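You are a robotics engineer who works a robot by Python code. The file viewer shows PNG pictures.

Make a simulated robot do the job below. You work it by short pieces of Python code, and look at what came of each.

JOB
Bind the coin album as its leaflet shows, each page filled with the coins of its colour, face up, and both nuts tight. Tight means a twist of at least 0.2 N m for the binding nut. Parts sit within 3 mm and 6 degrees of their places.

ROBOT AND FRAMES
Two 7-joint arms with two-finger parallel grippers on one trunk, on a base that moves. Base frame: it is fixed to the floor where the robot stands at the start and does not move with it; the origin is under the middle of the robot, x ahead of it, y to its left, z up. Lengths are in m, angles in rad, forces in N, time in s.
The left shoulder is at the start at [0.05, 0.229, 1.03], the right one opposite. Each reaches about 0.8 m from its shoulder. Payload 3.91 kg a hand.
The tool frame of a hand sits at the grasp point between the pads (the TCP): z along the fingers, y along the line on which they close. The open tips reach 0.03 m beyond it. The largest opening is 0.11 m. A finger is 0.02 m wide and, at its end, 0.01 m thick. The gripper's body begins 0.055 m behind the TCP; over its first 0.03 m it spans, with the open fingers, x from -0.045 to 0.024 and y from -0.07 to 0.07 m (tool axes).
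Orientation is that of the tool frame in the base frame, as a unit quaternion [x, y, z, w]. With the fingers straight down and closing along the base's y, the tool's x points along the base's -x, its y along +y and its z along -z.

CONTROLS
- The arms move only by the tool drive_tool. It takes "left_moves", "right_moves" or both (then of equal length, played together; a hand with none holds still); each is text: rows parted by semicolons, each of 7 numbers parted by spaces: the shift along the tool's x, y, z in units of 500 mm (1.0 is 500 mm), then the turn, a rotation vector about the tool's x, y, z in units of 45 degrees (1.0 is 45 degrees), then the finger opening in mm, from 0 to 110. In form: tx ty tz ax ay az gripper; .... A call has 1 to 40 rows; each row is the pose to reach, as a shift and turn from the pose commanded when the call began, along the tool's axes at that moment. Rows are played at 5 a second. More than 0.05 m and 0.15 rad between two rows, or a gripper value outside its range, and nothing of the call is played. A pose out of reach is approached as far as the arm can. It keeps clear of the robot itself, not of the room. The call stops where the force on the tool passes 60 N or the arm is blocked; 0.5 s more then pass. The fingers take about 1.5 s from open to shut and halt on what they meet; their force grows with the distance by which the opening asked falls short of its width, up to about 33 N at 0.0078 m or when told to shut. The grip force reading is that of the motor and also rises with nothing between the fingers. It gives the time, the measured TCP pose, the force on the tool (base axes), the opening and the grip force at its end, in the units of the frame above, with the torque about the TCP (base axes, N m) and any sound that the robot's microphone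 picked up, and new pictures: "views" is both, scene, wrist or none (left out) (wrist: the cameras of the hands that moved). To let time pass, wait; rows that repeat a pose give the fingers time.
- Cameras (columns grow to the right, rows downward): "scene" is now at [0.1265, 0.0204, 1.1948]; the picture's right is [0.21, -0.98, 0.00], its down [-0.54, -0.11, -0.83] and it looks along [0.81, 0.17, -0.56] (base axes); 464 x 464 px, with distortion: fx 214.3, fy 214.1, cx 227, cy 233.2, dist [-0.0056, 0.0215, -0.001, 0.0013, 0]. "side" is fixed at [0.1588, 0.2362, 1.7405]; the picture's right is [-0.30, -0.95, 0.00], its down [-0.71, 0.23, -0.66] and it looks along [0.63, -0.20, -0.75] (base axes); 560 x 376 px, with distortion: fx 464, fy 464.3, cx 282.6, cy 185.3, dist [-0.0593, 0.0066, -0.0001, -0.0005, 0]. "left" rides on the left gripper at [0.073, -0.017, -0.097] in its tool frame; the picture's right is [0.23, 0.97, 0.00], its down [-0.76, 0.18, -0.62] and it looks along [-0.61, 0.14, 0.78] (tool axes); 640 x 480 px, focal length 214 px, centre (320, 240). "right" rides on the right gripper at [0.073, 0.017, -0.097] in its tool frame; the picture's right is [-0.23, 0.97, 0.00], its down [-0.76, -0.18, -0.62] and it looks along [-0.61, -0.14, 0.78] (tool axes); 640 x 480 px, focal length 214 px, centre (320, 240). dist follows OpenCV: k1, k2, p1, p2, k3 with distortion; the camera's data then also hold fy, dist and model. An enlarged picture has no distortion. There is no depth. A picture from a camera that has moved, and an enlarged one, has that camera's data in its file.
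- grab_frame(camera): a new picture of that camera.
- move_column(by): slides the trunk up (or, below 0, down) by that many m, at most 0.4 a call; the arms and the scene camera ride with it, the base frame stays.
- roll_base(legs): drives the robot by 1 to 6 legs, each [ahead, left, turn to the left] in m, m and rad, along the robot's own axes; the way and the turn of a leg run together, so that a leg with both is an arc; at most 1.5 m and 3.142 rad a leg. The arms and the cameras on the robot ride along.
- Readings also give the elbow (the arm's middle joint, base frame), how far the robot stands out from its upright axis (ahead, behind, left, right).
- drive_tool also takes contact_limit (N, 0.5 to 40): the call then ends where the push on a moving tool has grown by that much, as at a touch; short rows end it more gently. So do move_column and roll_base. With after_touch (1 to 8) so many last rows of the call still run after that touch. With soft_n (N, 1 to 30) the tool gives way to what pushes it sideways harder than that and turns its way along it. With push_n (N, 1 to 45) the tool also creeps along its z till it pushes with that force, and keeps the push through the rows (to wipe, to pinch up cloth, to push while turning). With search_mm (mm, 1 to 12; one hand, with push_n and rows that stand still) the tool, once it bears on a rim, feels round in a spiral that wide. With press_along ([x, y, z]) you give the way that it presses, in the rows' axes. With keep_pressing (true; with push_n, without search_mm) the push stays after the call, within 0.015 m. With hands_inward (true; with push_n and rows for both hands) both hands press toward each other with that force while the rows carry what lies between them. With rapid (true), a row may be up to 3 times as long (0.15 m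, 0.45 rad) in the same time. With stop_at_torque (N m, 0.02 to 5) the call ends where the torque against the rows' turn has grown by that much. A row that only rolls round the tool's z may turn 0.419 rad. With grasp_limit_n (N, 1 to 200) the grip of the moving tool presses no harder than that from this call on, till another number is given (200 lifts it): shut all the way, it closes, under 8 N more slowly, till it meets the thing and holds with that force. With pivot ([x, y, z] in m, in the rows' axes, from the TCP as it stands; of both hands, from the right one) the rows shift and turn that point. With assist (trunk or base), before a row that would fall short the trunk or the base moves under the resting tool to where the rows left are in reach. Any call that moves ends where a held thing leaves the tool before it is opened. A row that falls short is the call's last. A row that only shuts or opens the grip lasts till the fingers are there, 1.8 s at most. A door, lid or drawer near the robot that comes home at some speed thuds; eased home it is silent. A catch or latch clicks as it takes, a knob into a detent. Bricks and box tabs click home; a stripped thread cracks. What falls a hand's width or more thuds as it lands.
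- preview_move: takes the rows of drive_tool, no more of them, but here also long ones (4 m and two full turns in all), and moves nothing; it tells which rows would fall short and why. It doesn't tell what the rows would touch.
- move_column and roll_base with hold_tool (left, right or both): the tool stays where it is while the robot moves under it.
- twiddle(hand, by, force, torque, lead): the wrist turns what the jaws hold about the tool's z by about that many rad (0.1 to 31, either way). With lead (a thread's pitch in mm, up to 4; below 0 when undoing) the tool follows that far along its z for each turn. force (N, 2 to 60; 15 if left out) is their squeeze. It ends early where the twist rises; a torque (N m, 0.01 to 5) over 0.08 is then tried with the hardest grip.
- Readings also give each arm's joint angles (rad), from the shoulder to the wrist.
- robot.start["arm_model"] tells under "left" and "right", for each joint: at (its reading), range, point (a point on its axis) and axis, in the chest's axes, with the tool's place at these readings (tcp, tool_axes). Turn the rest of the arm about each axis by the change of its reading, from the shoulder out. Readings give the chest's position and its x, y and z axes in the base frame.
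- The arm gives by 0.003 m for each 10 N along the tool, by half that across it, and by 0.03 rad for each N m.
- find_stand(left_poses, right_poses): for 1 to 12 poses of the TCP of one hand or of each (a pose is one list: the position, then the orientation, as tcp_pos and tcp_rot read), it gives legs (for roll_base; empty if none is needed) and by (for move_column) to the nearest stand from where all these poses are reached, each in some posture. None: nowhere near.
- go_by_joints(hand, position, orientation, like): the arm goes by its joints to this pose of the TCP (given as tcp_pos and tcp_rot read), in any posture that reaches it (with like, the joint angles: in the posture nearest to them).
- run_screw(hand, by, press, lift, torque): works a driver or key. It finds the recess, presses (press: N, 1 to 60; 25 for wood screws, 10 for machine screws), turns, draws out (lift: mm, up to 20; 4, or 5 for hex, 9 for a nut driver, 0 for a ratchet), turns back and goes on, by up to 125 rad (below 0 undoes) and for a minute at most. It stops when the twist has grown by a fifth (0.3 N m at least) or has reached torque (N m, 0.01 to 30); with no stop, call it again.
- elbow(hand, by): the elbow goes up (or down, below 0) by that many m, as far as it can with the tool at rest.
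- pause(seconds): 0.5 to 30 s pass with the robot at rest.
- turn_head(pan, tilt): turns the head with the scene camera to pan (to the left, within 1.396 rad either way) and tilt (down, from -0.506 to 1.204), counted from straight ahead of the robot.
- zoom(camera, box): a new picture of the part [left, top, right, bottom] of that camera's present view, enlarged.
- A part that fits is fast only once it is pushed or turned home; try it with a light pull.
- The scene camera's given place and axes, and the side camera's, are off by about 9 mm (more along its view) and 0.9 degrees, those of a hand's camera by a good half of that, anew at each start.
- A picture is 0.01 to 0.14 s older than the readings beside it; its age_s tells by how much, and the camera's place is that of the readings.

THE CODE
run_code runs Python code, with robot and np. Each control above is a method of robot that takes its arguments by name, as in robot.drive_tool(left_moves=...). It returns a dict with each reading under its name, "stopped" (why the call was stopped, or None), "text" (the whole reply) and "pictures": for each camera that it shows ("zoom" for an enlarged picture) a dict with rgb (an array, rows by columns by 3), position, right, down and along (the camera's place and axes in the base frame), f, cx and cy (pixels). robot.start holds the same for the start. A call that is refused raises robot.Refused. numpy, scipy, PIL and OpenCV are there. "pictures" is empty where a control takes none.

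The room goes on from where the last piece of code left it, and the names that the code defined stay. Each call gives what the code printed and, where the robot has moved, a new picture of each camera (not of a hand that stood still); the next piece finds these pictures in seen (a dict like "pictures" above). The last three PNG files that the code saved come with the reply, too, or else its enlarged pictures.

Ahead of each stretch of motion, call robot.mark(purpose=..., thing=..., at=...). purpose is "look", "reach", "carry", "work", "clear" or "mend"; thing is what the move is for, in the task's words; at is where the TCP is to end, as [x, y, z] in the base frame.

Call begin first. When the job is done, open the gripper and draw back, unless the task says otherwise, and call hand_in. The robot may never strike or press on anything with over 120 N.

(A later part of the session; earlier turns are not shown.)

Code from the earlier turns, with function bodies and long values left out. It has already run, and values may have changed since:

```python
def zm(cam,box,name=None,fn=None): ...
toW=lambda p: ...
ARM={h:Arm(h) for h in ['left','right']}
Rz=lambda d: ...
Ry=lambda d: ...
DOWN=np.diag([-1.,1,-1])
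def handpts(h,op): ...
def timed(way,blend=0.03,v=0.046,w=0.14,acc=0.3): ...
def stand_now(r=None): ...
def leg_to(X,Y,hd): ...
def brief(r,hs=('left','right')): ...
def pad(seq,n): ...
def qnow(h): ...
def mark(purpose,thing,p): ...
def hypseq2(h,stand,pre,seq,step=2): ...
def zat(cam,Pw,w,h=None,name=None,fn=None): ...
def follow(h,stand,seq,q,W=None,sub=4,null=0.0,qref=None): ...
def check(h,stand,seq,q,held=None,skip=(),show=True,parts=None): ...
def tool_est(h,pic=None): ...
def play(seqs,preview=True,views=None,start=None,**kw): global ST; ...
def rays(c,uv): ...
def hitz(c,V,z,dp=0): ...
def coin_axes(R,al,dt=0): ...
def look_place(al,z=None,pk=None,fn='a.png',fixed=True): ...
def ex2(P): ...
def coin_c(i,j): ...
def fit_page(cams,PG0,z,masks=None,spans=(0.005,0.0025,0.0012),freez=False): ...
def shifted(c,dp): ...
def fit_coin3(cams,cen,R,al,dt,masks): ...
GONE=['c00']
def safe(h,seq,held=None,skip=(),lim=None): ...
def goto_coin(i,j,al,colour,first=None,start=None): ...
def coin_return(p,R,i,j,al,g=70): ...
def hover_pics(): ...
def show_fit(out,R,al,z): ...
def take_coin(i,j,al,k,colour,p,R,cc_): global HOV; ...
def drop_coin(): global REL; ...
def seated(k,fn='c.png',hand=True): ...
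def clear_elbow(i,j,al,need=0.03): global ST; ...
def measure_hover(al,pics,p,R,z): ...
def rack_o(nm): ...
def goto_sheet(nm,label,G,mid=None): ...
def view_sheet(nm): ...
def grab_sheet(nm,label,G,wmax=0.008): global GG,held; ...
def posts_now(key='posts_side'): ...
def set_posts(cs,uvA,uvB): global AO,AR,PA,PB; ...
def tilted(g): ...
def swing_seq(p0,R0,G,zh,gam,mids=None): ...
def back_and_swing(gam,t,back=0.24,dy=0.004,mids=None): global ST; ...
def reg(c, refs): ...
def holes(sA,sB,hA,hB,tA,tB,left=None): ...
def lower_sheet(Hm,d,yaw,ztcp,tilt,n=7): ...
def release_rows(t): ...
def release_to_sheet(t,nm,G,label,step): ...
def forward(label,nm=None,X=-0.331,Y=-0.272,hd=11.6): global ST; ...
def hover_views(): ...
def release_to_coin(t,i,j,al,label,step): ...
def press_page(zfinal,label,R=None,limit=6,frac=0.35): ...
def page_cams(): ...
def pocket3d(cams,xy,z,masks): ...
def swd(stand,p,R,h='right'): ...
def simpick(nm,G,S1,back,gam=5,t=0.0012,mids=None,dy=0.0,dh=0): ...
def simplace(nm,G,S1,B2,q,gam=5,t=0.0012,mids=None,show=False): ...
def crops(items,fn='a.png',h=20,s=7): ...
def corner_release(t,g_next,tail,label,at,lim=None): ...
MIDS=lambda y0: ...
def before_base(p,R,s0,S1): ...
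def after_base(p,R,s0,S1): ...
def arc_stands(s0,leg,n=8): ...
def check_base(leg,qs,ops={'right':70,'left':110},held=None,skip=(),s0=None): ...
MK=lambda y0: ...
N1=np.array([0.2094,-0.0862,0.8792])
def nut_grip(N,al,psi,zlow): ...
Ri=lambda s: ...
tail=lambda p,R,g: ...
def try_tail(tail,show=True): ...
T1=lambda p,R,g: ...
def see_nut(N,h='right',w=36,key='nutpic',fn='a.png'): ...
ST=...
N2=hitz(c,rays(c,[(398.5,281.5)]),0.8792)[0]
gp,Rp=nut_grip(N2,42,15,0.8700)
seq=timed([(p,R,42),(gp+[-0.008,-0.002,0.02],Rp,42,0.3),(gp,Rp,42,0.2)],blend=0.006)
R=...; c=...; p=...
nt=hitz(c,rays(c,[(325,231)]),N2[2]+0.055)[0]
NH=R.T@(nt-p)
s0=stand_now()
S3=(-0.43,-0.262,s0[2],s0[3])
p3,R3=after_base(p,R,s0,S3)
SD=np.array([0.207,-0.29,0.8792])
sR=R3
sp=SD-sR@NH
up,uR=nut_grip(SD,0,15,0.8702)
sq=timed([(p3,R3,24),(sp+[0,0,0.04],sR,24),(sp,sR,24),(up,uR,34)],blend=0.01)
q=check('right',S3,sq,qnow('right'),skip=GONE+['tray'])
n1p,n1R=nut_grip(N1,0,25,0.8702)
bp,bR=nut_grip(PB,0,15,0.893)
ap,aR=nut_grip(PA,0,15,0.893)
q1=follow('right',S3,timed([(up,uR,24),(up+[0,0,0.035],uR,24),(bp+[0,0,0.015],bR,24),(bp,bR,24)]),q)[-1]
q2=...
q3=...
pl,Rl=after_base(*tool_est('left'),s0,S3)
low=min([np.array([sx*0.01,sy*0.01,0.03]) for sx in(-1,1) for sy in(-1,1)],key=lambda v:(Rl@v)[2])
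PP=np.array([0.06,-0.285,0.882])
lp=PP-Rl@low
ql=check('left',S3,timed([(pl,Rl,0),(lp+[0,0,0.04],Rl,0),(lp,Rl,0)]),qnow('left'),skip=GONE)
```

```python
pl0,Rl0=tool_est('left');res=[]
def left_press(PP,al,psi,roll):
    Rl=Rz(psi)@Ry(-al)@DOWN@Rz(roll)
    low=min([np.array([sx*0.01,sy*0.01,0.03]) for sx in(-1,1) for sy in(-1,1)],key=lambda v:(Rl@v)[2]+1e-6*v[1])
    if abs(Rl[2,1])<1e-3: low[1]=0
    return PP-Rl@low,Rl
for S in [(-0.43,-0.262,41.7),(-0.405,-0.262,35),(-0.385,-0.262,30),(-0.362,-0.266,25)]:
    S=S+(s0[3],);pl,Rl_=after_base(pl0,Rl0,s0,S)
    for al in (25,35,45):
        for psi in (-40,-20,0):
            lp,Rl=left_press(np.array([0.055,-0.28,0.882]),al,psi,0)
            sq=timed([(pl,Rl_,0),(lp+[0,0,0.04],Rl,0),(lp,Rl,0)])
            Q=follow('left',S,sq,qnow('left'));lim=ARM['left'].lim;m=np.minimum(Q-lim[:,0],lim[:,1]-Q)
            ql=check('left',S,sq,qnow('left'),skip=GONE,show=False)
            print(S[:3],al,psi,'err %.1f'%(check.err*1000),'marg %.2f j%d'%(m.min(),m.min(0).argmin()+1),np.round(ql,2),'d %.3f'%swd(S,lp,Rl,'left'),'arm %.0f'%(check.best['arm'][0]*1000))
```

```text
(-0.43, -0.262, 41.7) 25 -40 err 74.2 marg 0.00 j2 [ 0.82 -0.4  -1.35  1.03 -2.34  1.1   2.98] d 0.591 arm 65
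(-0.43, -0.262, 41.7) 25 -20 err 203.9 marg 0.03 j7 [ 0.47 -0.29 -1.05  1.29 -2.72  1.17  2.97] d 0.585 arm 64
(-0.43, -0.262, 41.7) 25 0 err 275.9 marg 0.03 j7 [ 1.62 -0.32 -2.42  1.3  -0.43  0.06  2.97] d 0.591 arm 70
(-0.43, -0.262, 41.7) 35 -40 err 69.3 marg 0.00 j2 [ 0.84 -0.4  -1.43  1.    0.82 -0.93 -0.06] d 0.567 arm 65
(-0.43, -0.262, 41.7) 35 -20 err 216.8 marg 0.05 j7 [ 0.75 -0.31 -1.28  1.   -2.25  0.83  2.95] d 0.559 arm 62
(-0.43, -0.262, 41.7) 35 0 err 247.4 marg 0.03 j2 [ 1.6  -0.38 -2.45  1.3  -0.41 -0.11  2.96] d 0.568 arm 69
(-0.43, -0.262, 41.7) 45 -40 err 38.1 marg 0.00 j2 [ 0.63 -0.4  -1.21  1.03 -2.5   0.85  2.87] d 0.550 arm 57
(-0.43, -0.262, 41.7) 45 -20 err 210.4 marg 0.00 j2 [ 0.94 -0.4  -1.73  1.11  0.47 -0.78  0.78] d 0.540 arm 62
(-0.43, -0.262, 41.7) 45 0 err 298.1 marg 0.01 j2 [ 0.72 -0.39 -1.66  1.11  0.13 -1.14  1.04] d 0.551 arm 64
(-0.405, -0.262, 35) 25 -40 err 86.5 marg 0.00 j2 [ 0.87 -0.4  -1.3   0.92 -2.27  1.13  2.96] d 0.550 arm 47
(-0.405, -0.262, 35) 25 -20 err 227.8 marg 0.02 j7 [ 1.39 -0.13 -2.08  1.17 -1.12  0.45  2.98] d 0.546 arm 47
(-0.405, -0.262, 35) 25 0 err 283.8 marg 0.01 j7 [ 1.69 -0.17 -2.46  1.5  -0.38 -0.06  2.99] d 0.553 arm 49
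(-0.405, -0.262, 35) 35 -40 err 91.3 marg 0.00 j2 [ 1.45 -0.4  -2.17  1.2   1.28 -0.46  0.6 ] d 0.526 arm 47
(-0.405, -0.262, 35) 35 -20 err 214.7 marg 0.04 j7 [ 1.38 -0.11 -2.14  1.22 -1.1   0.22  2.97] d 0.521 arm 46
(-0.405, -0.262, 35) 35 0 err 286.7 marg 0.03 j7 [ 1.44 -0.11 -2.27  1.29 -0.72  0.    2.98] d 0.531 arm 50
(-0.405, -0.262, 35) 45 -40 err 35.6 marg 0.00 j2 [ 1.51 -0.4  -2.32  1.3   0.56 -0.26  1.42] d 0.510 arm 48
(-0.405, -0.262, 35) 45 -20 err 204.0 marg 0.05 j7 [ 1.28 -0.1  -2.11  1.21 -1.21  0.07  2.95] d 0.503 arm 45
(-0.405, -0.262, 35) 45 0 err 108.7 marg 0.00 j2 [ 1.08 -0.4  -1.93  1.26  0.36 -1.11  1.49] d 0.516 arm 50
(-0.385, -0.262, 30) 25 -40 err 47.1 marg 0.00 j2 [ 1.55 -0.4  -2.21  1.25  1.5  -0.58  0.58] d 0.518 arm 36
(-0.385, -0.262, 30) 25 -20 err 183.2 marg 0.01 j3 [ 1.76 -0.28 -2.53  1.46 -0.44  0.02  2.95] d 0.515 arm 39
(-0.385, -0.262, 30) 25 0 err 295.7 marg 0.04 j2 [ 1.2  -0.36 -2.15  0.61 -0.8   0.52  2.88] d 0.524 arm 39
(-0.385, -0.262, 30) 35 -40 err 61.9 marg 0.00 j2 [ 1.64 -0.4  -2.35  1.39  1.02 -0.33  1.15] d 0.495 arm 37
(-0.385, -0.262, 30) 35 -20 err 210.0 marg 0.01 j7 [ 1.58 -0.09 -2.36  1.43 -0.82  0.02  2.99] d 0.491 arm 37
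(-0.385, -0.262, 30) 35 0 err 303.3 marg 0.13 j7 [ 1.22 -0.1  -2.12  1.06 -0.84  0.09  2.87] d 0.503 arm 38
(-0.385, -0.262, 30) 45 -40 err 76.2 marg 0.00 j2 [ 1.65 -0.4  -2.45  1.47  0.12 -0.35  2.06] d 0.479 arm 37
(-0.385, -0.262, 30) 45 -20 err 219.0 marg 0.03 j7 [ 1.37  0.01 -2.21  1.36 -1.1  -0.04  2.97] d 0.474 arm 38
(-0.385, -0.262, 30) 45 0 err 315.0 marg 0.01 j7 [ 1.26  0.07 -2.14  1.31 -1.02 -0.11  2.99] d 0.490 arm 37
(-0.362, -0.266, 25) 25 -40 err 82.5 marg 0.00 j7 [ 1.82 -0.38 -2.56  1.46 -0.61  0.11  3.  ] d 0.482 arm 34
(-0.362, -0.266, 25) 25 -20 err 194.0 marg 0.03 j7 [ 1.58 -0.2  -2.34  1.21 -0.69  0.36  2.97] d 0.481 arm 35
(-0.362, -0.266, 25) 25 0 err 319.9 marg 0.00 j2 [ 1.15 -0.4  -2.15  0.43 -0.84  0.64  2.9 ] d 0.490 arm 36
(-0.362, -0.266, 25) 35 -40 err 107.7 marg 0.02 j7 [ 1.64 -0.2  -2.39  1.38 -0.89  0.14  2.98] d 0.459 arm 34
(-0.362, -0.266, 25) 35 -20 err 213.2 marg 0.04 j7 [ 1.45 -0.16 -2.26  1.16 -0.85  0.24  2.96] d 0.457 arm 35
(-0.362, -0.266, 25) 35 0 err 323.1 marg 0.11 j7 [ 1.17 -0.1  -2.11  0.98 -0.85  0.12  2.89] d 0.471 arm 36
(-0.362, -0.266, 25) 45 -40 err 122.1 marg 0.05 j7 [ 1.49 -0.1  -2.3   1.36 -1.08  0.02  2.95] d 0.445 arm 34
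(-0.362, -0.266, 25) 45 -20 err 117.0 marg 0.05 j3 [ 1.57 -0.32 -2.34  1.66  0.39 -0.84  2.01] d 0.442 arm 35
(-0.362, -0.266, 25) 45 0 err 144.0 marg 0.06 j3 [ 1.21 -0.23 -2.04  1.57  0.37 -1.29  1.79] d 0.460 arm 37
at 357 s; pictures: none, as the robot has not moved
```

```python
for S in [(-0.43,-0.262,41.7),(-0.385,-0.262,30)]:
    S=S+(s0[3],);pl,Rl_=after_base(pl0,Rl0,s0,S)
    for al,psi in ((35,-60),(35,-35),(45,-35)):
        for roll in (0,-45,-90,-135,45,90):
            lp,Rl=left_press(np.array([0.055,-0.28,0.882]),al,psi,roll)
            sq=timed([(pl,Rl_,0),(lp+[0,0,0.04],Rl,0),(lp,Rl,0)])
            Q=follow('left',S,sq,qnow('left'));lim=ARM['left'].lim;m=np.minimum(Q-lim[:,0],lim[:,1]-Q)
            ql=check('left',S,sq,qnow('left'),skip=GONE,show=False)
            if check.err<0.02: print(S[:3],al,psi,roll,'err %.1f'%(check.err*1000),'marg %.2f j%d'%(m.min(),m.min(0).argmin()+1),np.round(ql,2),'d %.3f'%swd(S,lp,Rl,'left'),'arm %.0f'%(check.best['arm'][0]*1000),'body %.0f'%(check.best['body'][0]*1000),np.round(lp+Rl@[0.073,-0.017,-0.097],3),len(sq))
```

```text
(-0.43, -0.262, 41.7) 45 -35 45 err 2.6 marg 0.00 j7 [ 0.9  -0.37 -1.59  1.06 -2.37  0.69  2.56] d 0.547 arm 59 body 42 [-0.025 -0.176  0.937] 17
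(-0.43, -0.262, 41.7) 45 -35 90 err 0.0 marg 0.00 j2 [ 1.12 -0.4  -1.9   1.09 -2.27  0.53  2.09] d 0.543 arm 54 body 44 [ 0.014 -0.174  0.967] 17
(-0.385, -0.262, 30) 35 -60 45 err 0.0 marg 0.12 j7 [ 1.28 -0.17 -1.9   1.27 -1.73  0.62  2.27] d 0.515 arm 35 body 53 [ 0.033 -0.162  0.958] 15
(-0.385, -0.262, 30) 35 -60 90 err 0.0 marg 0.23 j2 [ 1.32 -0.17 -1.97  1.31 -1.73  0.56  1.56] d 0.508 arm 35 body 56 [ 0.07  -0.18   0.982] 18
(-0.385, -0.262, 30) 35 -35 45 err 4.6 marg 0.01 j7 [ 0.9  -0.14 -1.52  1.39 -2.5   1.02  2.8 ] d 0.494 arm 36 body 53 [-0.015 -0.183  0.958] 15
(-0.385, -0.262, 30) 35 -35 90 err 0.0 marg 0.07 j7 [ 1.35 -0.24 -2.03  1.41 -2.27  0.69  2.51] d 0.490 arm 36 body 52 [ 0.027 -0.183  0.982] 15
(-0.385, -0.262, 30) 45 -35 45 err 4.4 marg 0.01 j7 [ 0.8  -0.05 -1.5   1.48 -2.68  0.87  2.84] d 0.477 arm 36 body 42 [-0.025 -0.176  0.937] 15
(-0.385, -0.262, 30) 45 -35 90 err 0.0 marg 0.00 j7 [ 1.24 -0.13 -1.99  1.5  -2.65  0.66  2.69] d 0.474 arm 35 body 44 [ 0.014 -0.174  0.967] 15
at 357 s; pictures: none, as the robot has not moved
```

```python
S3=(-0.366,-0.267,26,s0[3]);pl,Rl_=after_base(pl0,Rl0,s0,S3)
for nm,P_ in (('A',PA),('B',PB),('n1',N1)):
    a_,b_=nut_grip(P_,0,15,0.885 if nm!='n1' else 0.87);print(nm,round(swd(S3,a_,b_),3),end=' | ')
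print()
for al,psi in ((30,-60),(40,-60),(30,-75),(40,-75),(40,-50)):
    for roll in (45,70,90,120,150,180):
        lp,Rl=left_press(np.array([0.06,-0.272,0.882]),al,psi,roll)
        sq=timed([(pl,Rl_,0),(lp+[0,0,0.04],Rl,0),(lp,Rl,0)])
        Q=follow('left',S3,sq,qnow('left'));lim=ARM['left'].lim;m=np.minimum(Q-lim[:,0],lim[:,1]-Q)
        ql=check('left',S3,sq,qnow('left'),skip=GONE,show=False)
        if check.err<0.005 and m.min()>0.1: print(al,psi,roll,'marg %.2f j%d'%(m.min(),m.min(0).argmin()+1),np.round(ql,2),'d %.3f'%swd(S3,lp,Rl,'left'),'arm %.0f'%(check.best['arm'][0]*1000),'body %.0f'%(check.best['body'][0]*1000),np.round(lp+Rl@[0.073,-0.017,-0.097],3),len(sq),hypseq2('left',S3,[],sq,step=1)[:110])
```

```text
A 0.297 | B 0.375 | n1 0.592 | 
30 -60 45 marg 0.14 j7 [ 1.33 -0.08 -1.92  1.39 -1.8   0.69  2.42] d 0.495 arm 36 body 62 [ 0.041 -0.16   0.967] 14 every row is in reach
30 -60 70 marg 0.25 j4 [ 1.35 -0.08 -1.95  1.41 -1.8   0.67  2.02] d 0.491 arm 36 body 67 [ 0.065 -0.168  0.978] 15 every row is in reach
30 -60 90 marg 0.25 j4 [ 1.36 -0.08 -1.97  1.43 -1.81  0.65  1.71] d 0.487 arm 36 body 61 [ 0.08  -0.18   0.988] 18 every row is in reach
30 -60 120 marg 0.26 j4 [ 1.36 -0.09 -1.96  1.38 -1.75  0.65  1.1 ] d 0.497 arm 36 body 63 [ 0.109 -0.206  1.01 ] 21 every row is in reach
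30 -60 150 marg 0.26 j4 [ 1.38 -0.1  -1.98  1.4  -1.76  0.64  0.63] d 0.492 arm 36 body 68 [ 0.099 -0.245  1.026] 25 every row is in reach
40 -60 45 marg 0.14 j7 [ 1.29  0.02 -1.93  1.46 -1.9   0.49  2.45] d 0.481 arm 36 body 54 [ 0.035 -0.149  0.947] 14 every row is in reach
40 -60 70 marg 0.24 j4 [ 1.33  0.   -1.98  1.48 -1.92  0.46  2.09] d 0.477 arm 36 body 50 [ 0.058 -0.154  0.961] 15 every row is in reach
40 -60 90 marg 0.24 j4 [ 1.36 -0.01 -2.03  1.5  -1.94  0.42  1.8 ] d 0.474 arm 36 body 51 [ 0.071 -0.165  0.975] 17 every row is in reach
40 -60 120 marg 0.25 j4 [ 1.39 -0.03 -2.06  1.45 -1.81  0.38  1.19] d 0.483 arm 36 body 45 [ 0.098 -0.187  1.002] 21 every row is in reach
40 -60 150 marg 0.24 j4 [ 1.45 -0.07 -2.14  1.47 -1.85  0.31  0.79] d 0.479 arm 36 body 51 [ 0.087 -0.223  1.023] 25 every row is in reach
30 -75 45 marg 0.26 j4 [ 1.29 -0.08 -1.85  1.28 -1.55  0.77  1.91] d 0.513 arm 36 body 72 [ 0.071 -0.159  0.967] 14 every row is in reach
30 -75 70 marg 0.26 j4 [ 1.29 -0.08 -1.86  1.31 -1.57  0.76  1.5 ] d 0.508 arm 36 body 68 [ 0.092 -0.172  0.978] 17 every row is in reach
30 -75 90 marg 0.26 j4 [ 1.29 -0.07 -1.87  1.33 -1.58  0.75  1.17] d 0.504 arm 36 body 68 [ 0.103 -0.189  0.988] 19 every row is in reach
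30 -75 120 marg 0.26 j4 [ 1.28 -0.09 -1.84  1.27 -1.55  0.78  0.58] d 0.516 arm 36 body 63 [ 0.124 -0.221  1.01 ] 23 every row is in reach
30 -75 150 marg 0.26 j4 [ 1.27 -0.08 -1.84  1.3  -1.58  0.78  0.09] d 0.510 arm 36 body 68 [ 0.105 -0.256  1.026] 27 every row is in reach
40 -75 45 marg 0.26 j4 [ 1.21  0.01 -1.8   1.33 -1.49  0.64  1.75] d 0.505 arm 36 body 56 [ 0.067 -0.146  0.947] 14 every row is in reach
40 -75 70 marg 0.26 j4 [ 1.22  0.02 -1.82  1.35 -1.5   0.62  1.35] d 0.501 arm 36 body 50 [ 0.088 -0.158  0.961] 17 every row is in reach
40 -75 90 marg 0.26 j4 [ 1.22  0.03 -1.83  1.37 -1.52  0.61  1.01] d 0.497 arm 36 body 51 [ 0.098 -0.172  0.975] 19 every row is in reach
40 -75 120 marg 0.26 j4 [ 1.2   0.01 -1.79  1.31 -1.48  0.65  0.43] d 0.508 arm 36 body 45 [ 0.119 -0.2    1.002] 23 every row is in reach
40 -75 150 marg 0.25 j4 [ 1.2   0.02 -1.8   1.34 -1.51  0.64 -0.06] d 0.503 arm 36 body 51 [ 0.098 -0.231  1.023] 26 every row is in reach
40 -50 70 marg 0.14 j7 [ 1.3  -0.   -1.97  1.54 -2.26  0.54  2.54] d 0.465 arm 36 body 51 [ 0.037 -0.156  0.961] 14 every row is in reach
40 -50 90 marg 0.23 j4 [ 1.33 -0.01 -2.02  1.56 -2.29  0.52  2.26] d 0.463 arm 36 body 50 [ 0.052 -0.165  0.975] 16 every row is in reach
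40 -50 120 marg 0.24 j4 [ 1.4  -0.04 -2.08  1.52 -2.23  0.44  1.75] d 0.470 arm 36 body 46 [ 0.083 -0.182  1.002] 20 every row is in reach
40 -50 150 marg 0.23 j4 [ 1.46 -0.08 -2.15  1.54 -2.3   0.4   1.38] d 0.467 arm 36 body 51 [ 0.078 -0.219  1.023] 24 every row is in reach
at 357 s; pictures: scene, side
```

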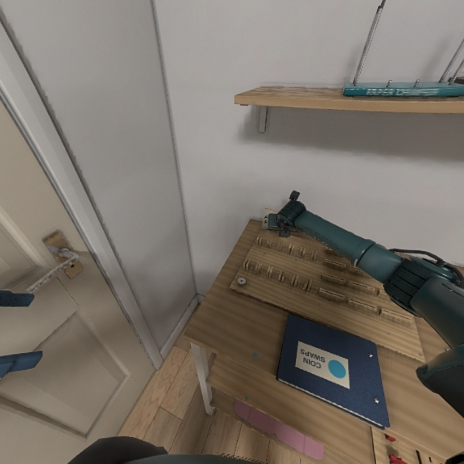

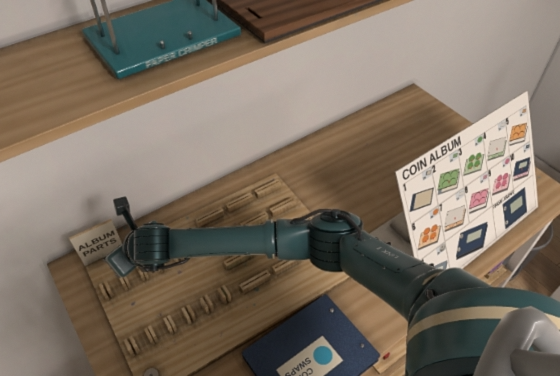

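```python
def body_pts(h,stand,q,op):
    Rb=Rz(stand[2]);ob=np.array([stand[0],stand[1],stand[3]]);pp,RR_,P,_=ARM[h].fk(q);P=P@Rb.T+ob;p=Rb@pp+ob;R=Rb@RR_
    f,b,c=handpts(h,op);s_=np.linspace(0,1,11)
    Q=np.vstack([f@R.T+p,b@R.T+p,c@R.T+p,np.array([p-R[:,2]*d for d in(.15,.19)]),np.array([P[a]+(P[b_]-P[a])*s for a,b_ in((1,3),(3,5)) for s in s_])])
    r=np.r_[np.zeros(len(f)+len(b)+len(c)),.055,.055,np.full(11,.053),[.053,.05,.045,.04,.037,.037,.037,.037,.04,.045,.055]]
    return Q,r
from scipy.spatial.distance import cdist
def gap(stand,Qr,ql,opr=34,opl=0):
    A,ra=body_pts('left',stand,ql,opl);out=[]
    for q in Qr:
        B,rb=body_pts('right',stand,q,opr);out.append((cdist(A,B)-ra[:,None]-rb[None]).min())
    return np.round(np.array(out)*1000).astype(int)
p,R=tool_est('right');leg=leg_to(*S3[:3]);check_base(leg,{'right':qnow('right'),'left':qnow('left')},ops={'right':24,'left':110})
p3,R3=after_base(p,R,s0,S3);print(p3)
SD=np.array([0.207,-0.335,0.8792]);sR=R3;sp=SD-sR@NH;PS=np.degrees(np.arctan2(R3[1,2],R3[0,2]));up,uR=nut_grip(SD,0,PS,0.8702)
sq=timed([(p3,R3,24),(sp+[0,0,0.04],sR,24),(sp,sR,24),(up,uR,34)],blend=0.01)
q=check('right',S3,sq,qnow('right'),skip=GONE+['tray']);print(np.round(q,2))
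bp,bR=nut_grip(PB,0,PS,0.893);ap,aR=nut_grip(PA,0,PS,0.893);n1p,n1R=nut_grip(N1,0,25,0.8702)
s1=timed([(up,uR,24),(up+[0,0,0.035],uR,24),(bp+[0,0,0.02],bR,24),(bp,bR,24)])
s2=timed([(bp,bR,34),(bp+[0,0,0.03],bR,34),(np.array([0.22,-0.33,0.96]),bR,34),(n1p+[0.01,0,0.05],n1R,34),(n1p,n1R,34)])
s3=timed([(n1p,n1R,24),(n1p+[0.01,0,0.05],n1R,24),(np.array([0.22,-0.35,0.96]),bR,34),(ap+[0.03,0,0.03],aR,24),(ap,aR,24)])
for al,psi,roll,PP in ((40,-60,70,(0.06,-0.272)),(40,-60,45,(0.04,-0.272)),(45,-50,70,(0.04,-0.272))):
    lp,Rl=left_press(np.r_[PP,0.882],al,psi,roll);ql=follow('left',S3,timed([(pl,Rl_,0),(lp+[0,0,0.04],Rl,0),(lp,Rl,0)]),qnow('left'))[-1];qq=q
    for s_ in (s1,s2,s3):
        Q=follow('right',S3,s_,qq);print(gap(S3,Q,ql))
        qq=check('right',S3,s_,qq,skip=GONE+['tray','posts'],show=al==40 and roll==70)
        if al==40 and roll==70: print(np.round(qq,2))
```

```text
r fing 37 slots; r body 77 slots; r cam 124 wall; r wrist 122 slots; r arm 79 leaflet; l fing 111 handle; l body 113 handle; l cam 133 handle; l wrist 107 lwall; l arm 43 lwall
[ 0.3963 -0.3669  0.9538]
14 rows; err 0.0; marg 0.00 j5@6; fing 10 table@8; body 35 album@6; cam 105 slots@13; wrist 82 album@6; arm 77 leaflet@1 | elb [ 0.04 -0.58  1.15]
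[ 0.94  0.87 -1.21  1.48 -1.95  1.4   1.03]
[70 69 60 70 64 68 71 70]
8 rows; err 0.0; marg 0.54 j4@6; fing 16 album@7; body 83 slots@0; cam 114 slots@0; wrist 122 leaflet@7; arm 81 leaflet@0 | elb [-0.02 -0.68  1.21]
[ 0.79  1.31 -1.21  1.96 -1.9   1.28  1.13]
[71 67 65 68 74 81 81 87 81 88 90 74 64 60]
14 rows; err 0.0; marg 0.46 j6@6; fing 13 table@13; body 68 slots@13; cam 95 slots@13; wrist 119 slots@13; arm 85 leaflet@4 | elb [ 0.04 -0.33  1.15]
[ 1.17  0.07 -1.3   0.64 -2.    1.39  0.58]
[66 79 92 82 85 81 80 81 68 54 44 63 71 68 67]
15 rows; err 0.0; marg 0.24 j4@14; fing 16 album@14; body 78 slots@0; cam 105 slots@0; wrist 128 slots@0; arm 84 leaflet@7 | elb [-0.05 -0.7   1.22]
[ 0.69  1.43 -1.27  2.27 -2.05  1.22  1.38]
[87 86 78 65 70 82 86 86]
[ 86  81  67  72  97  92  89  92 101 106  88  72  63  58]
[ 64  78 100 103  93  88  90 103  76  53  63  84  88  87  88]
[102 101  92  94  85  86  87  86]
[ 87  85  88  97 106 110 109 114 124 120 104  91  82  77]
[ 83  96 115 127 115 109 108 113  98  77  59  65  77  80  78]
at 357 s; pictures: none, as the robot has not moved
```

```python
mark('carry','nut',sp)
ST=robot.roll_base(legs=[leg]);brief(ST,['right','left'])
s0=stand_now();p,R=tool_est('right');pl,Rl_=tool_est('left')
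PS=np.degrees(np.arctan2(R[1,2],R[0,2]));sR=Rz(PS)@Ry(-42)@DOWN@Rz(180);sp=SD-sR@NH;print(sp,PS)
f=np.array([np.cos(np.radians(PS)),np.sin(np.radians(PS)),0])
def upright(al):
    R_=Rz(PS)@Ry(-al)@DOWN@Rz(180);off=((sp+sR[:,2]*0.03-SD)@f)*al/42
    return np.r_[SD[:2]+f[:2]*off,0.8705+0.01*np.sin(np.radians(al))]-R_[:,2]*0.03,R_
sq=timed([(p,R,0),(sp+[0.01,0,0.04],sR,0),(sp+[0,0,0.0005],sR,0,0.25)],blend=0.015);sq+=[sq[-1],(sq[-1][0],sR,37)]+[(*upright(a),37) for a in (39,33,26,19,12,6,2,0)]
LPP=np.array([0.04,-0.272,0.882]);lp,Rl=left_press(LPP,45,-52,80)
sl=timed([(pl,Rl_,0),(lp+[-0.02,0.02,0.06],Rl,0),(lp+[0,0,0.012],Rl,0,0.5)]);n=max(len(sl),len(sq))
Qr=follow('right',s0,pad(sq,n),qnow('right'));Ql=follow('left',s0,pad(sl,n),qnow('left'))
print(len(sq),len(sl),[int(gap(s0,[a],b)[0]) for a,b in zip(Qr,Ql)])
check('right',s0,[(a,b,max(g,24)) for a,b,g in sq],qnow('right'),skip=GONE);check('left',s0,[(a,b,60) for a,b,g in sl],qnow('left'),skip=GONE);print(np.round(Ql[-1],2))
```

```text
t 358.9 stopped: None stand [-0.368 -0.267 25.824  1.269]
right T [ 0.3944 -0.3707  0.9534] z [ 0.6685 -0.0121 -0.7436] w 0.0234 gf 12.0 F [ 0.7  0.2 -0.6] M [-0.03 -0.02  0.  ] q [0.831, 0.745, -0.84, 1.19, -2.665, 1.012, 0.899] elb [ 0.03 -0.55  1.12]
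left T [-0.1127  0.0823  1.116 ] z [ 0.4839 -0.4594 -0.7448] w 0.11 gf 0.0 F [ 0.7 -0.2  0.6] M [-0.03 -0.01  0.  ] q [1.649, 1.405, -1.691, 2.243, -1.264, 0.86, 2.639] elb [-0.49  0.26  1.27]
[ 0.19   -0.3347  0.8988] -1.019506663526017
21 16 [352, 352, 352, 344, 288, 240, 199, 164, 132, 102, 76, 54, 35, 29, 43, 58, 67, 80, 94, 103, 108]
21 rows; err 0.2; marg 0.00 j5@12; fing 2 tray@10; body 33 album@10; cam 106 slots@20; wrist 78 album@10; arm 79 leaflet@1 | elb [ 0.05 -0.57  1.19]
16 rows; err 0.0; marg 0.21 j4@3; fing -4 album@15; body 57 table@15; cam 86 table@15; wrist 112 album@15; arm 36 lwall@3 | elb [-0.16  0.1   1.17]
[ 1.27  0.09 -1.95  1.67 -2.44  0.51  2.45]
at 359 s; pictures: scene, right, left, side
```

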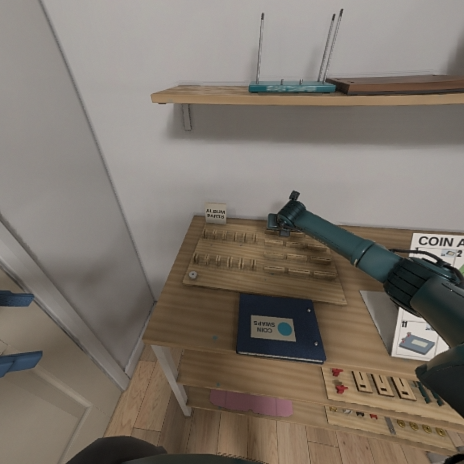

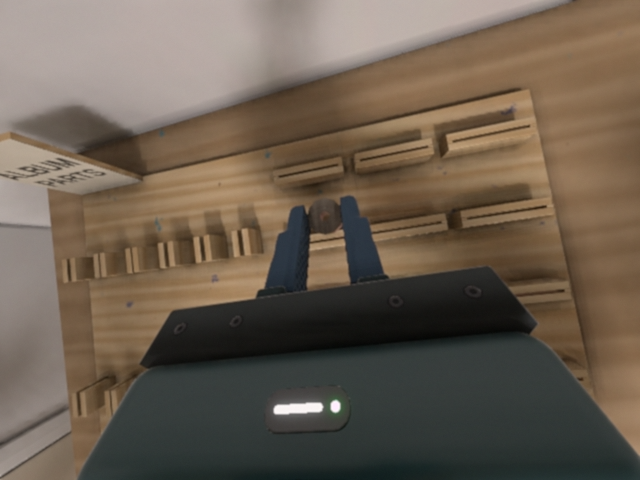

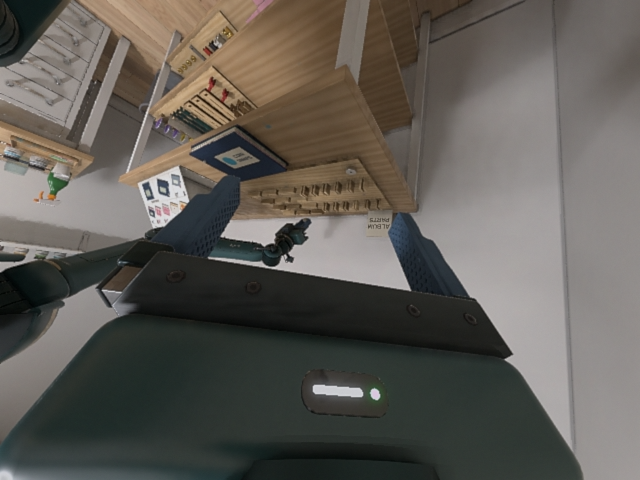

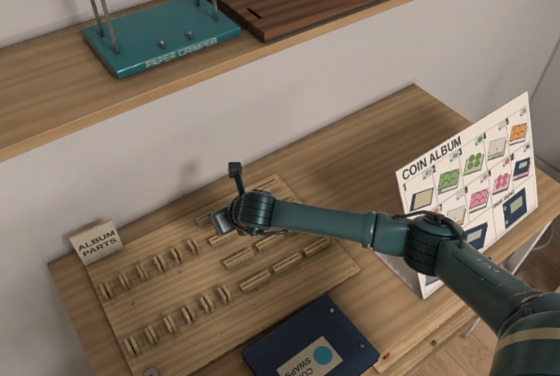

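```python
sq1=timed([(p,R,0),(sp+[0.01,0,0.04],sR,0),(sp+[0,0,0.0003],sR,0,0.25)],blend=0.015)
r=play({'right':sq1},start={'right':(p,R)},views='none');brief(ST,['right'])
p,R,c=see_nut(SD,w=50);zat('side',toW(SD),40,fn='b.png');print(p-sp)
```

```text
t 361.5 stopped: None stand [-0.368 -0.267 25.791  1.27 ]
right T [ 0.1896 -0.3356  0.8983] z [ 0.6685 -0.0121 -0.7436] w 0.0234 gf 13.3 F [-0.8 -0.1 -0.4] M [ 0.   -0.02  0.  ] q [1.021, 0.974, -1.682, 1.906, -2.864, 1.241, 1.822] elb [ 0.03 -0.6   1.17]
>> right joints allow a turn about the tool's z of: [1.222, -5.236]
[-0.0004 -0.0003 -0.0003]
at 361 s; pictures: scene, right, side, a.png, b.png
```

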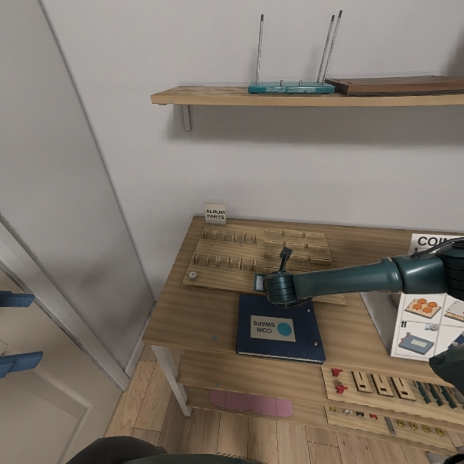

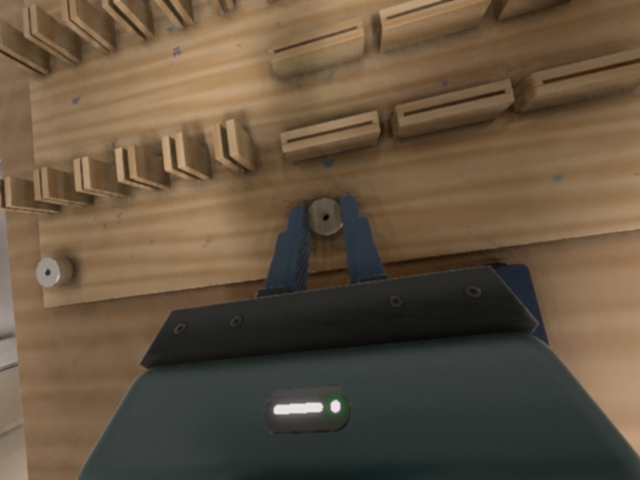

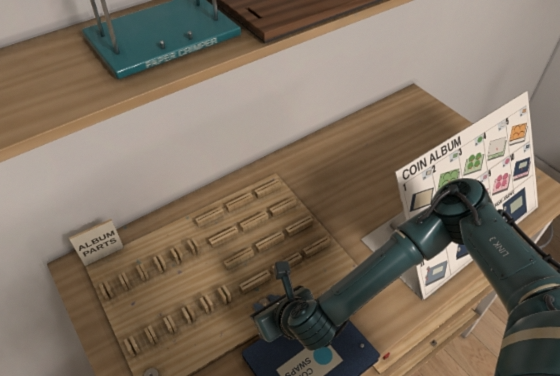

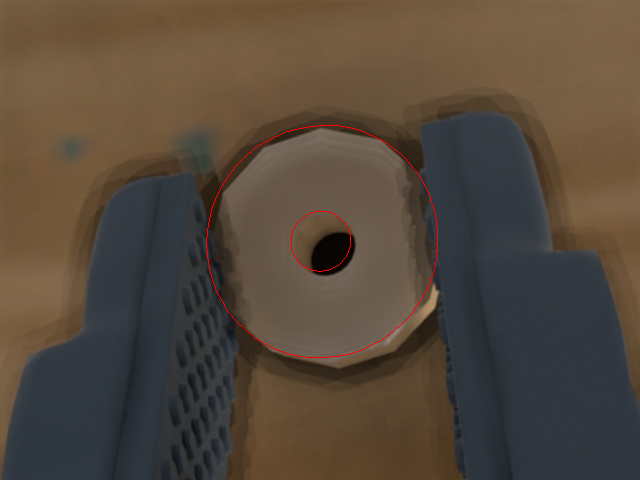

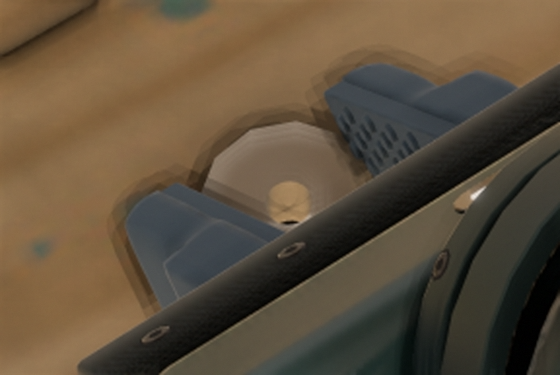

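```python
pc=sp+[0,0,0.0003];pl,Rl_=tool_est('left');s0=stand_now()
sq=[(pc,sR,40),(pc,sR,40)]+[(*upright(a),40) for a in (40.5,37,32.5,27,21.5,16,11,6.5,3,1,0)]
sl=timed([(pl,Rl_,0),(lp+[-0.02,0.02,0.06],Rl,0),(lp+[0,0,0.012],Rl,0,0.5)]);n=max(len(sl),len(sq))
Qr=follow('right',s0,pad(sq,n),qnow('right'));Ql=follow('left',s0,pad(sl,n),qnow('left'))
gp_=[int(gap(s0,[a],b,opr=40,opl=110 if i<8 else 0)[0]) for i,(a,b) in enumerate(zip(Qr,Ql))];print(len(sq),len(sl),gp_)
check('right',s0,sq,qnow('right'),skip=GONE);print(np.round(Qr[[0,4,8,-1]],2));a1=check.best['arm'][0]
check('left',s0,sl,qnow('left'),skip=GONE)
if min(gp_)>30 and a1>0.03:
    mark('reach','nut',sq[-1][0])
    r=play({'right':sq,'left':sl},start={'right':(pc,sR),'left':(pl,Rl_)},views='none')
    if r is not None:
        brief(ST,['right','left']);p,R,c=see_nut(SD,w=50);print(p-sq[-1][0])
```

```text
13 16 [344, 330, 310, 290, 267, 234, 204, 175, 180, 164, 148, 139, 130, 120, 111, 108]
13 rows; err 0.1; marg 0.00 j5@0; fing 2 tray@0; body 33 album@0; cam 106 slots@12; wrist 78 album@0; arm 89 leaflet@12 | elb [ 0.05 -0.57  1.19]
[[ 1.05  0.97 -1.72  1.91 -2.86  1.24  1.84]
 [ 1.11  0.99 -1.69  1.87 -2.6   1.17  1.69]
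 [ 1.19  0.95 -1.64  1.64 -2.03  1.16  1.29]
 [ 1.2   0.89 -1.6   1.46 -1.78  1.23  1.08]]
16 rows; err 0.0; marg 0.21 j4@3; fing 17 album@15; body 57 table@15; cam 86 table@15; wrist 112 album@15; arm 35 lwall@3 | elb [-0.16  0.1   1.17]
t 365.0 stopped: None stand [-0.368 -0.268 25.799  1.268]
right T [ 0.2081 -0.3354  0.9015] z [-0.0013  0.0043 -1.    ] w 0.0405 gf 0.0 F [ 0.6 -0.2 -0.3] M [ 0.03 -0.    0.01] q [1.182, 0.892, -1.562, 1.466, -1.787, 1.253, 1.075] elb [ 0.05 -0.57  1.19]
left T [ 0.0249 -0.2643  0.9228] z [ 0.4333 -0.5591 -0.7069] w 0.0002 gf 23.7 F [-0.2  0.1  1.1] M [ 0.01 -0.    0.01] q [1.225, 0.115, -1.904, 1.676, -2.419, 0.545, 2.37] elb [-0.17  0.1   1.16]
>> left joints allow a turn about the tool's z of: [6.283, -1.571]
>> right joints allow a turn about the tool's z of: [1.92, -4.014]
[0.0007 0.0001 0.0006]
at 365 s; pictures: scene, right, left, side, a.png
```

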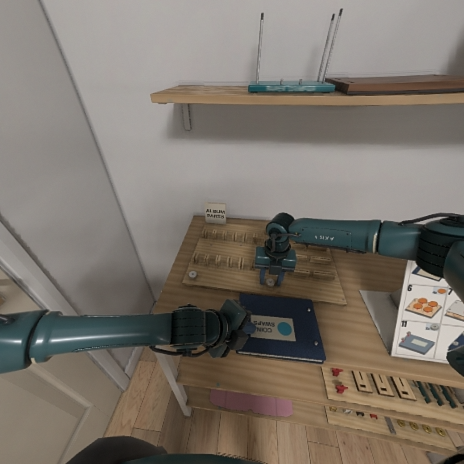

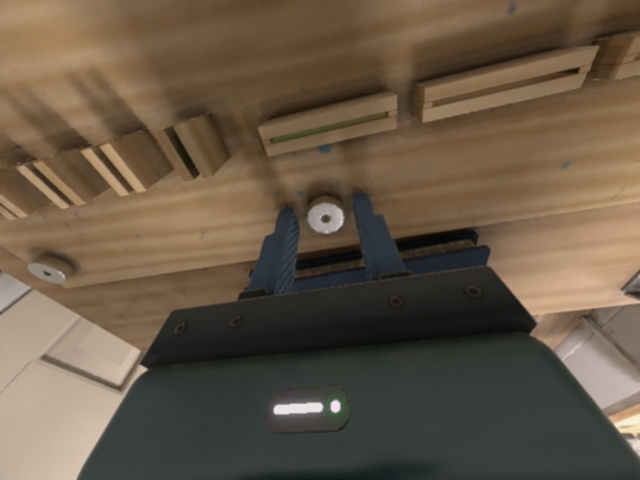

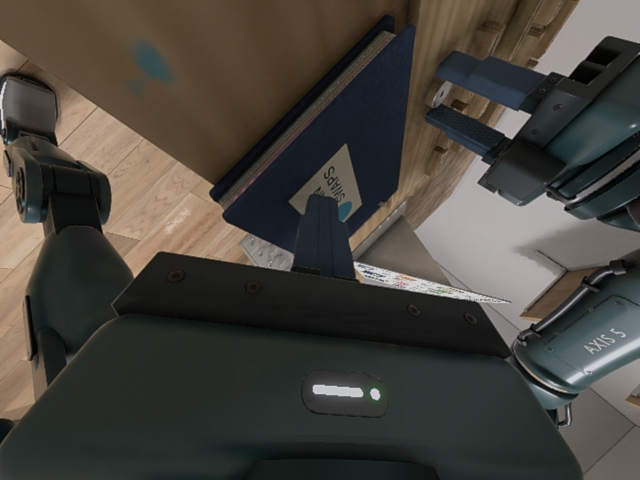

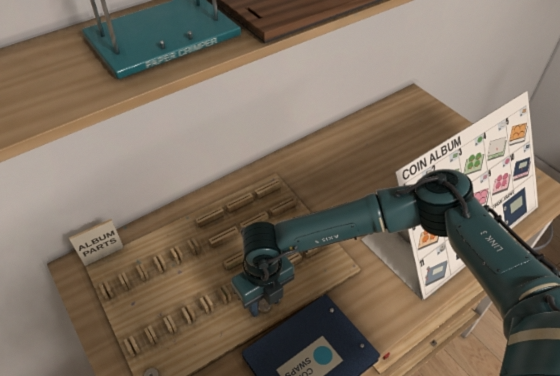

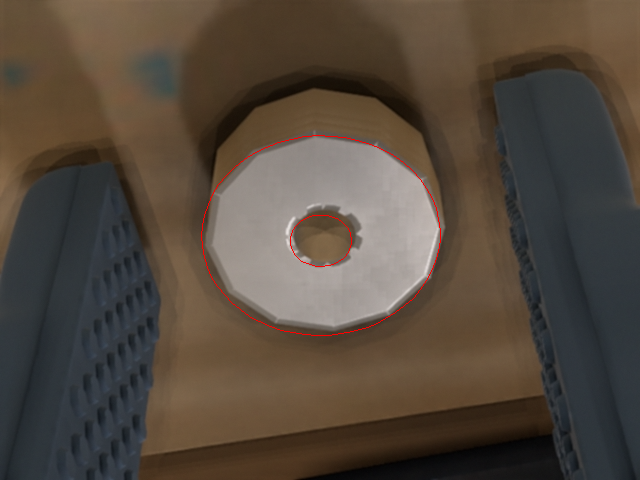

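```python
nt=hitz(c,rays(c,[(323.5,235.5)]),0.8792)[0];off=R.T@(nt-p);print('nut top in tool',np.round(off*1000,1))
pu,Ru=sq[-1][:2];d=nt-p;d[2]=0;pg_=pu+d
print('shift',np.round(d*1000,1))
rows=([(pg_,Ru,40),(pg_,Ru,40)] if np.linalg.norm(d)>0.0008 else [])
if not rows: pg_=pu
r=play({'right':rows+[(pg_,Ru,0)]},start={'right':(pu,Ru)},views='none',grasp_limit_n=20);brief(ST,['right'])
if not ST['stopped'] and 0.021<ST['right_gripper_width']<0.027:
    hb=np.r_[PB[:2],0.947];seq=timed([(pg_,Ru,0),(pg_+[0,0,0.025],Ru,0,0.6),((pg_+hb)/2+[0,0,0.025],Ru,0),(hb,Ru,0,0.6)],blend=0.012)
    if safe('right',[(a,b,24) for a,b,g in seq[1:]]):
        mark('carry','nut',np.r_[PB[:2],0.921]);r=play({'right':seq},start={'right':(pg_,Ru)},views='none');brief(ST,['right'])
        pic=zm('right',[275,165,375,240],'hovB','a.png');zat('scene',toW(PB+[0,0,0.015]),40,name='hB_scene',fn='b.png');zat('left',toW(PB+[0,0,0.015]),60,name='hB_left',fn='c.png')
```

```text
nut top in tool [-0.   0.6 21.9]
shift [-0.1 -0.5  0. ]
t 366.2 stopped: None stand [-0.368 -0.268 25.799  1.268]
right T [ 0.2082 -0.3355  0.9016] z [-0.0013  0.0043 -1.    ] w 0.0234 gf 17.0 F [0.2 0.3 0.4] M [-0.01  0.03  0.02] q [1.182, 0.892, -1.562, 1.466, -1.787, 1.255, 1.075] elb [ 0.05 -0.57  1.19]
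>> right joints allow a turn about the tool's z of: [1.92, -4.014]
7 rows; err 0.0; marg 0.52 j4@6; fing 29 tray@0; body 102 slots@0; cam 132 slots@0; wrist 124 leaflet@6; arm 90 leaflet@0 | elb [-0.02 -0.68  1.23]
t 368.3 stopped: None stand [-0.368 -0.268 25.799  1.268]
right T [ 0.1169 -0.4368  0.9455] z [-0.0016  0.0023 -1.    ] w 0.0236 gf 17.5 F [-0.7  0.7  0.6] M [-0.01  0.01 -0.03] q [1.15, 1.347, -1.543, 1.986, -1.815, 1.26, 1.145] elb [-0.02 -0.69  1.23]
>> right joints allow a turn about the tool's z of: [1.745, -4.014]
at 368 s; pictures: scene, right, side, a.png, b.png, c.png
```

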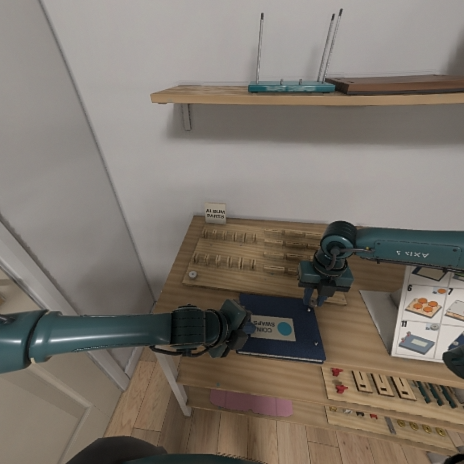

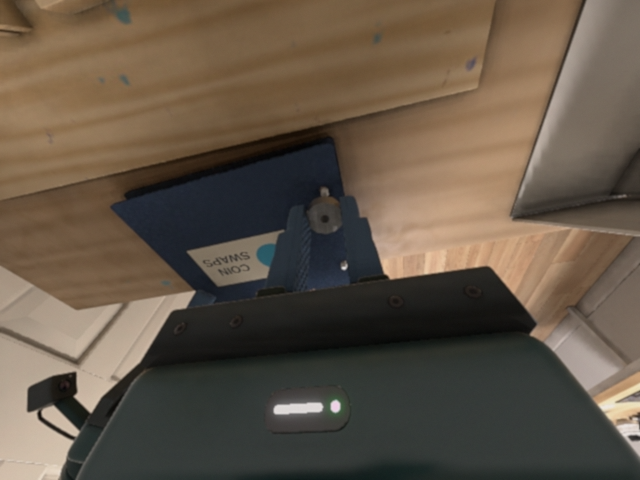

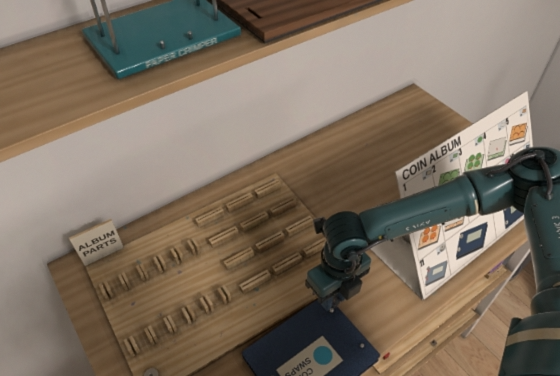

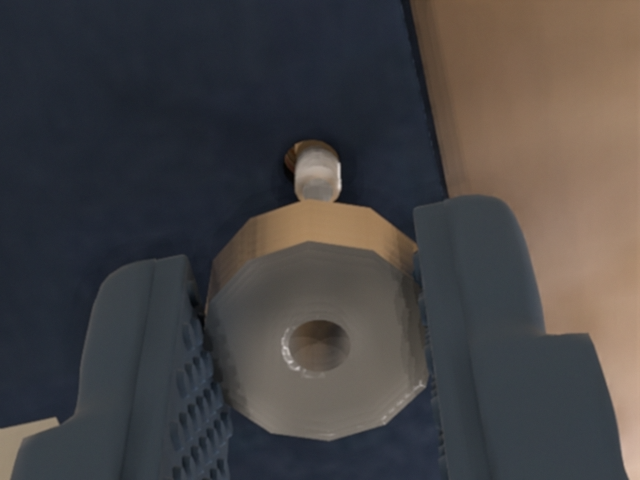

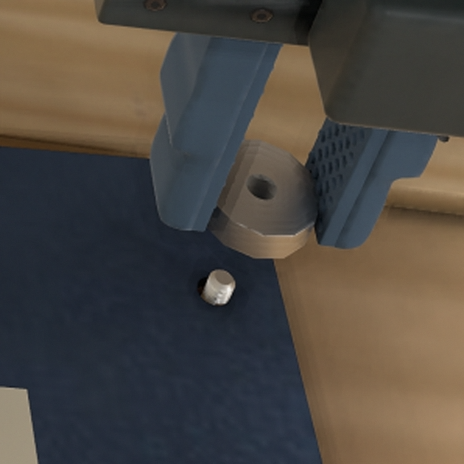

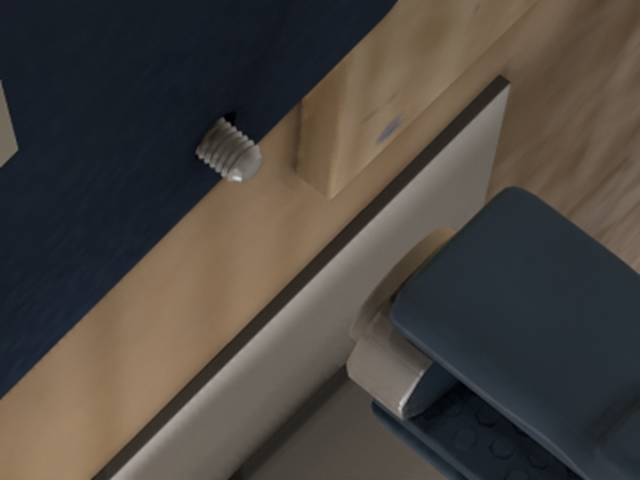

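```python
pl,Rl_=tool_est('left');dn=Rl_.T@np.array([0,0,-1.]);print(dn)
mark('work','album',lp)
ST=robot.drive_tool(left_moves='0 0 0 0 0 0 0;'*5+'0 0 0 0 0 0 0',push_n=15,press_along=[float(v) for v in dn],keep_pressing=True,views='none');brief(ST,['left','right']);print(ST['text'][-600:])
zm('right',[275,165,375,240],'hovB','a.png');zat('scene',toW(PB+[0,0,0.015]),40,name='hB_scene');zat('left',toW(PB+[0,0,0.015]),50,name='hB_left',fn='b.png');zat('left',toW(PB-[0,0,0.003]),16,name='thr',fn='c.png')
```

```text
[ 0.1231 -0.6961  0.7073]
t 369.6 stopped: None stand [-0.368 -0.267 25.799  1.268]
left T [ 0.024  -0.2648  0.9067] z [ 0.4422 -0.5628 -0.6984] w 0.0002 gf 23.4 F [-2.4  3.1 14.3] M [-0.   -0.16  0.02] q [1.176, 0.115, -1.901, 1.641, -2.459, 0.524, 2.351] elb [-0.17  0.1   1.14]
right T [ 0.118  -0.4347  0.9465] z [ 0.0003  0.002  -1.    ] w 0.0236 gf 16.8 F [ 0.9  0.2 -0.7] M [-0.   -0.03  0.01] q [1.148, 1.347, -1.543, 1.986, -1.815, 1.258, 1.145] elb [-0.02 -0.69  1.23]
>> left joints allow a turn about the tool's z of: [6.109, -1.571]
-0.7]
right_mean force: [0.08, 0.05, -0.11]
right_wrist_torque: [0.01, -0.03, 0.01]
right_gripper_width: 0.0236
right_grip_force: 16.8
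right_joint angles: [1.148, 1.347, -1.543, 1.986, -1.815, 1.258, 1.145]
right_elbow: [0.48, -0.278, 1.2364]
left joints allow a turn about the tool's z of: [6.109, -1.571]
trunk travel left (down, up): [-0.491, 0.012]
robot x, y, heading: [0.0197, 0.009, 0.772]
stands out: [0.447, 0.295, 0.304, 0.588]
chest position: [0.019, 0.0111, 1.2708]
chest axes: [[0.7162, 0.6979, 0.001], [-0.6979, 0.7162, -0.0008], [-0.0013, -0.0001, 1.0]]
head pan, tilt: [-0.328, 0.681]
at 370 s; pictures: scene, left, side, a.png, b.png, c.png
```

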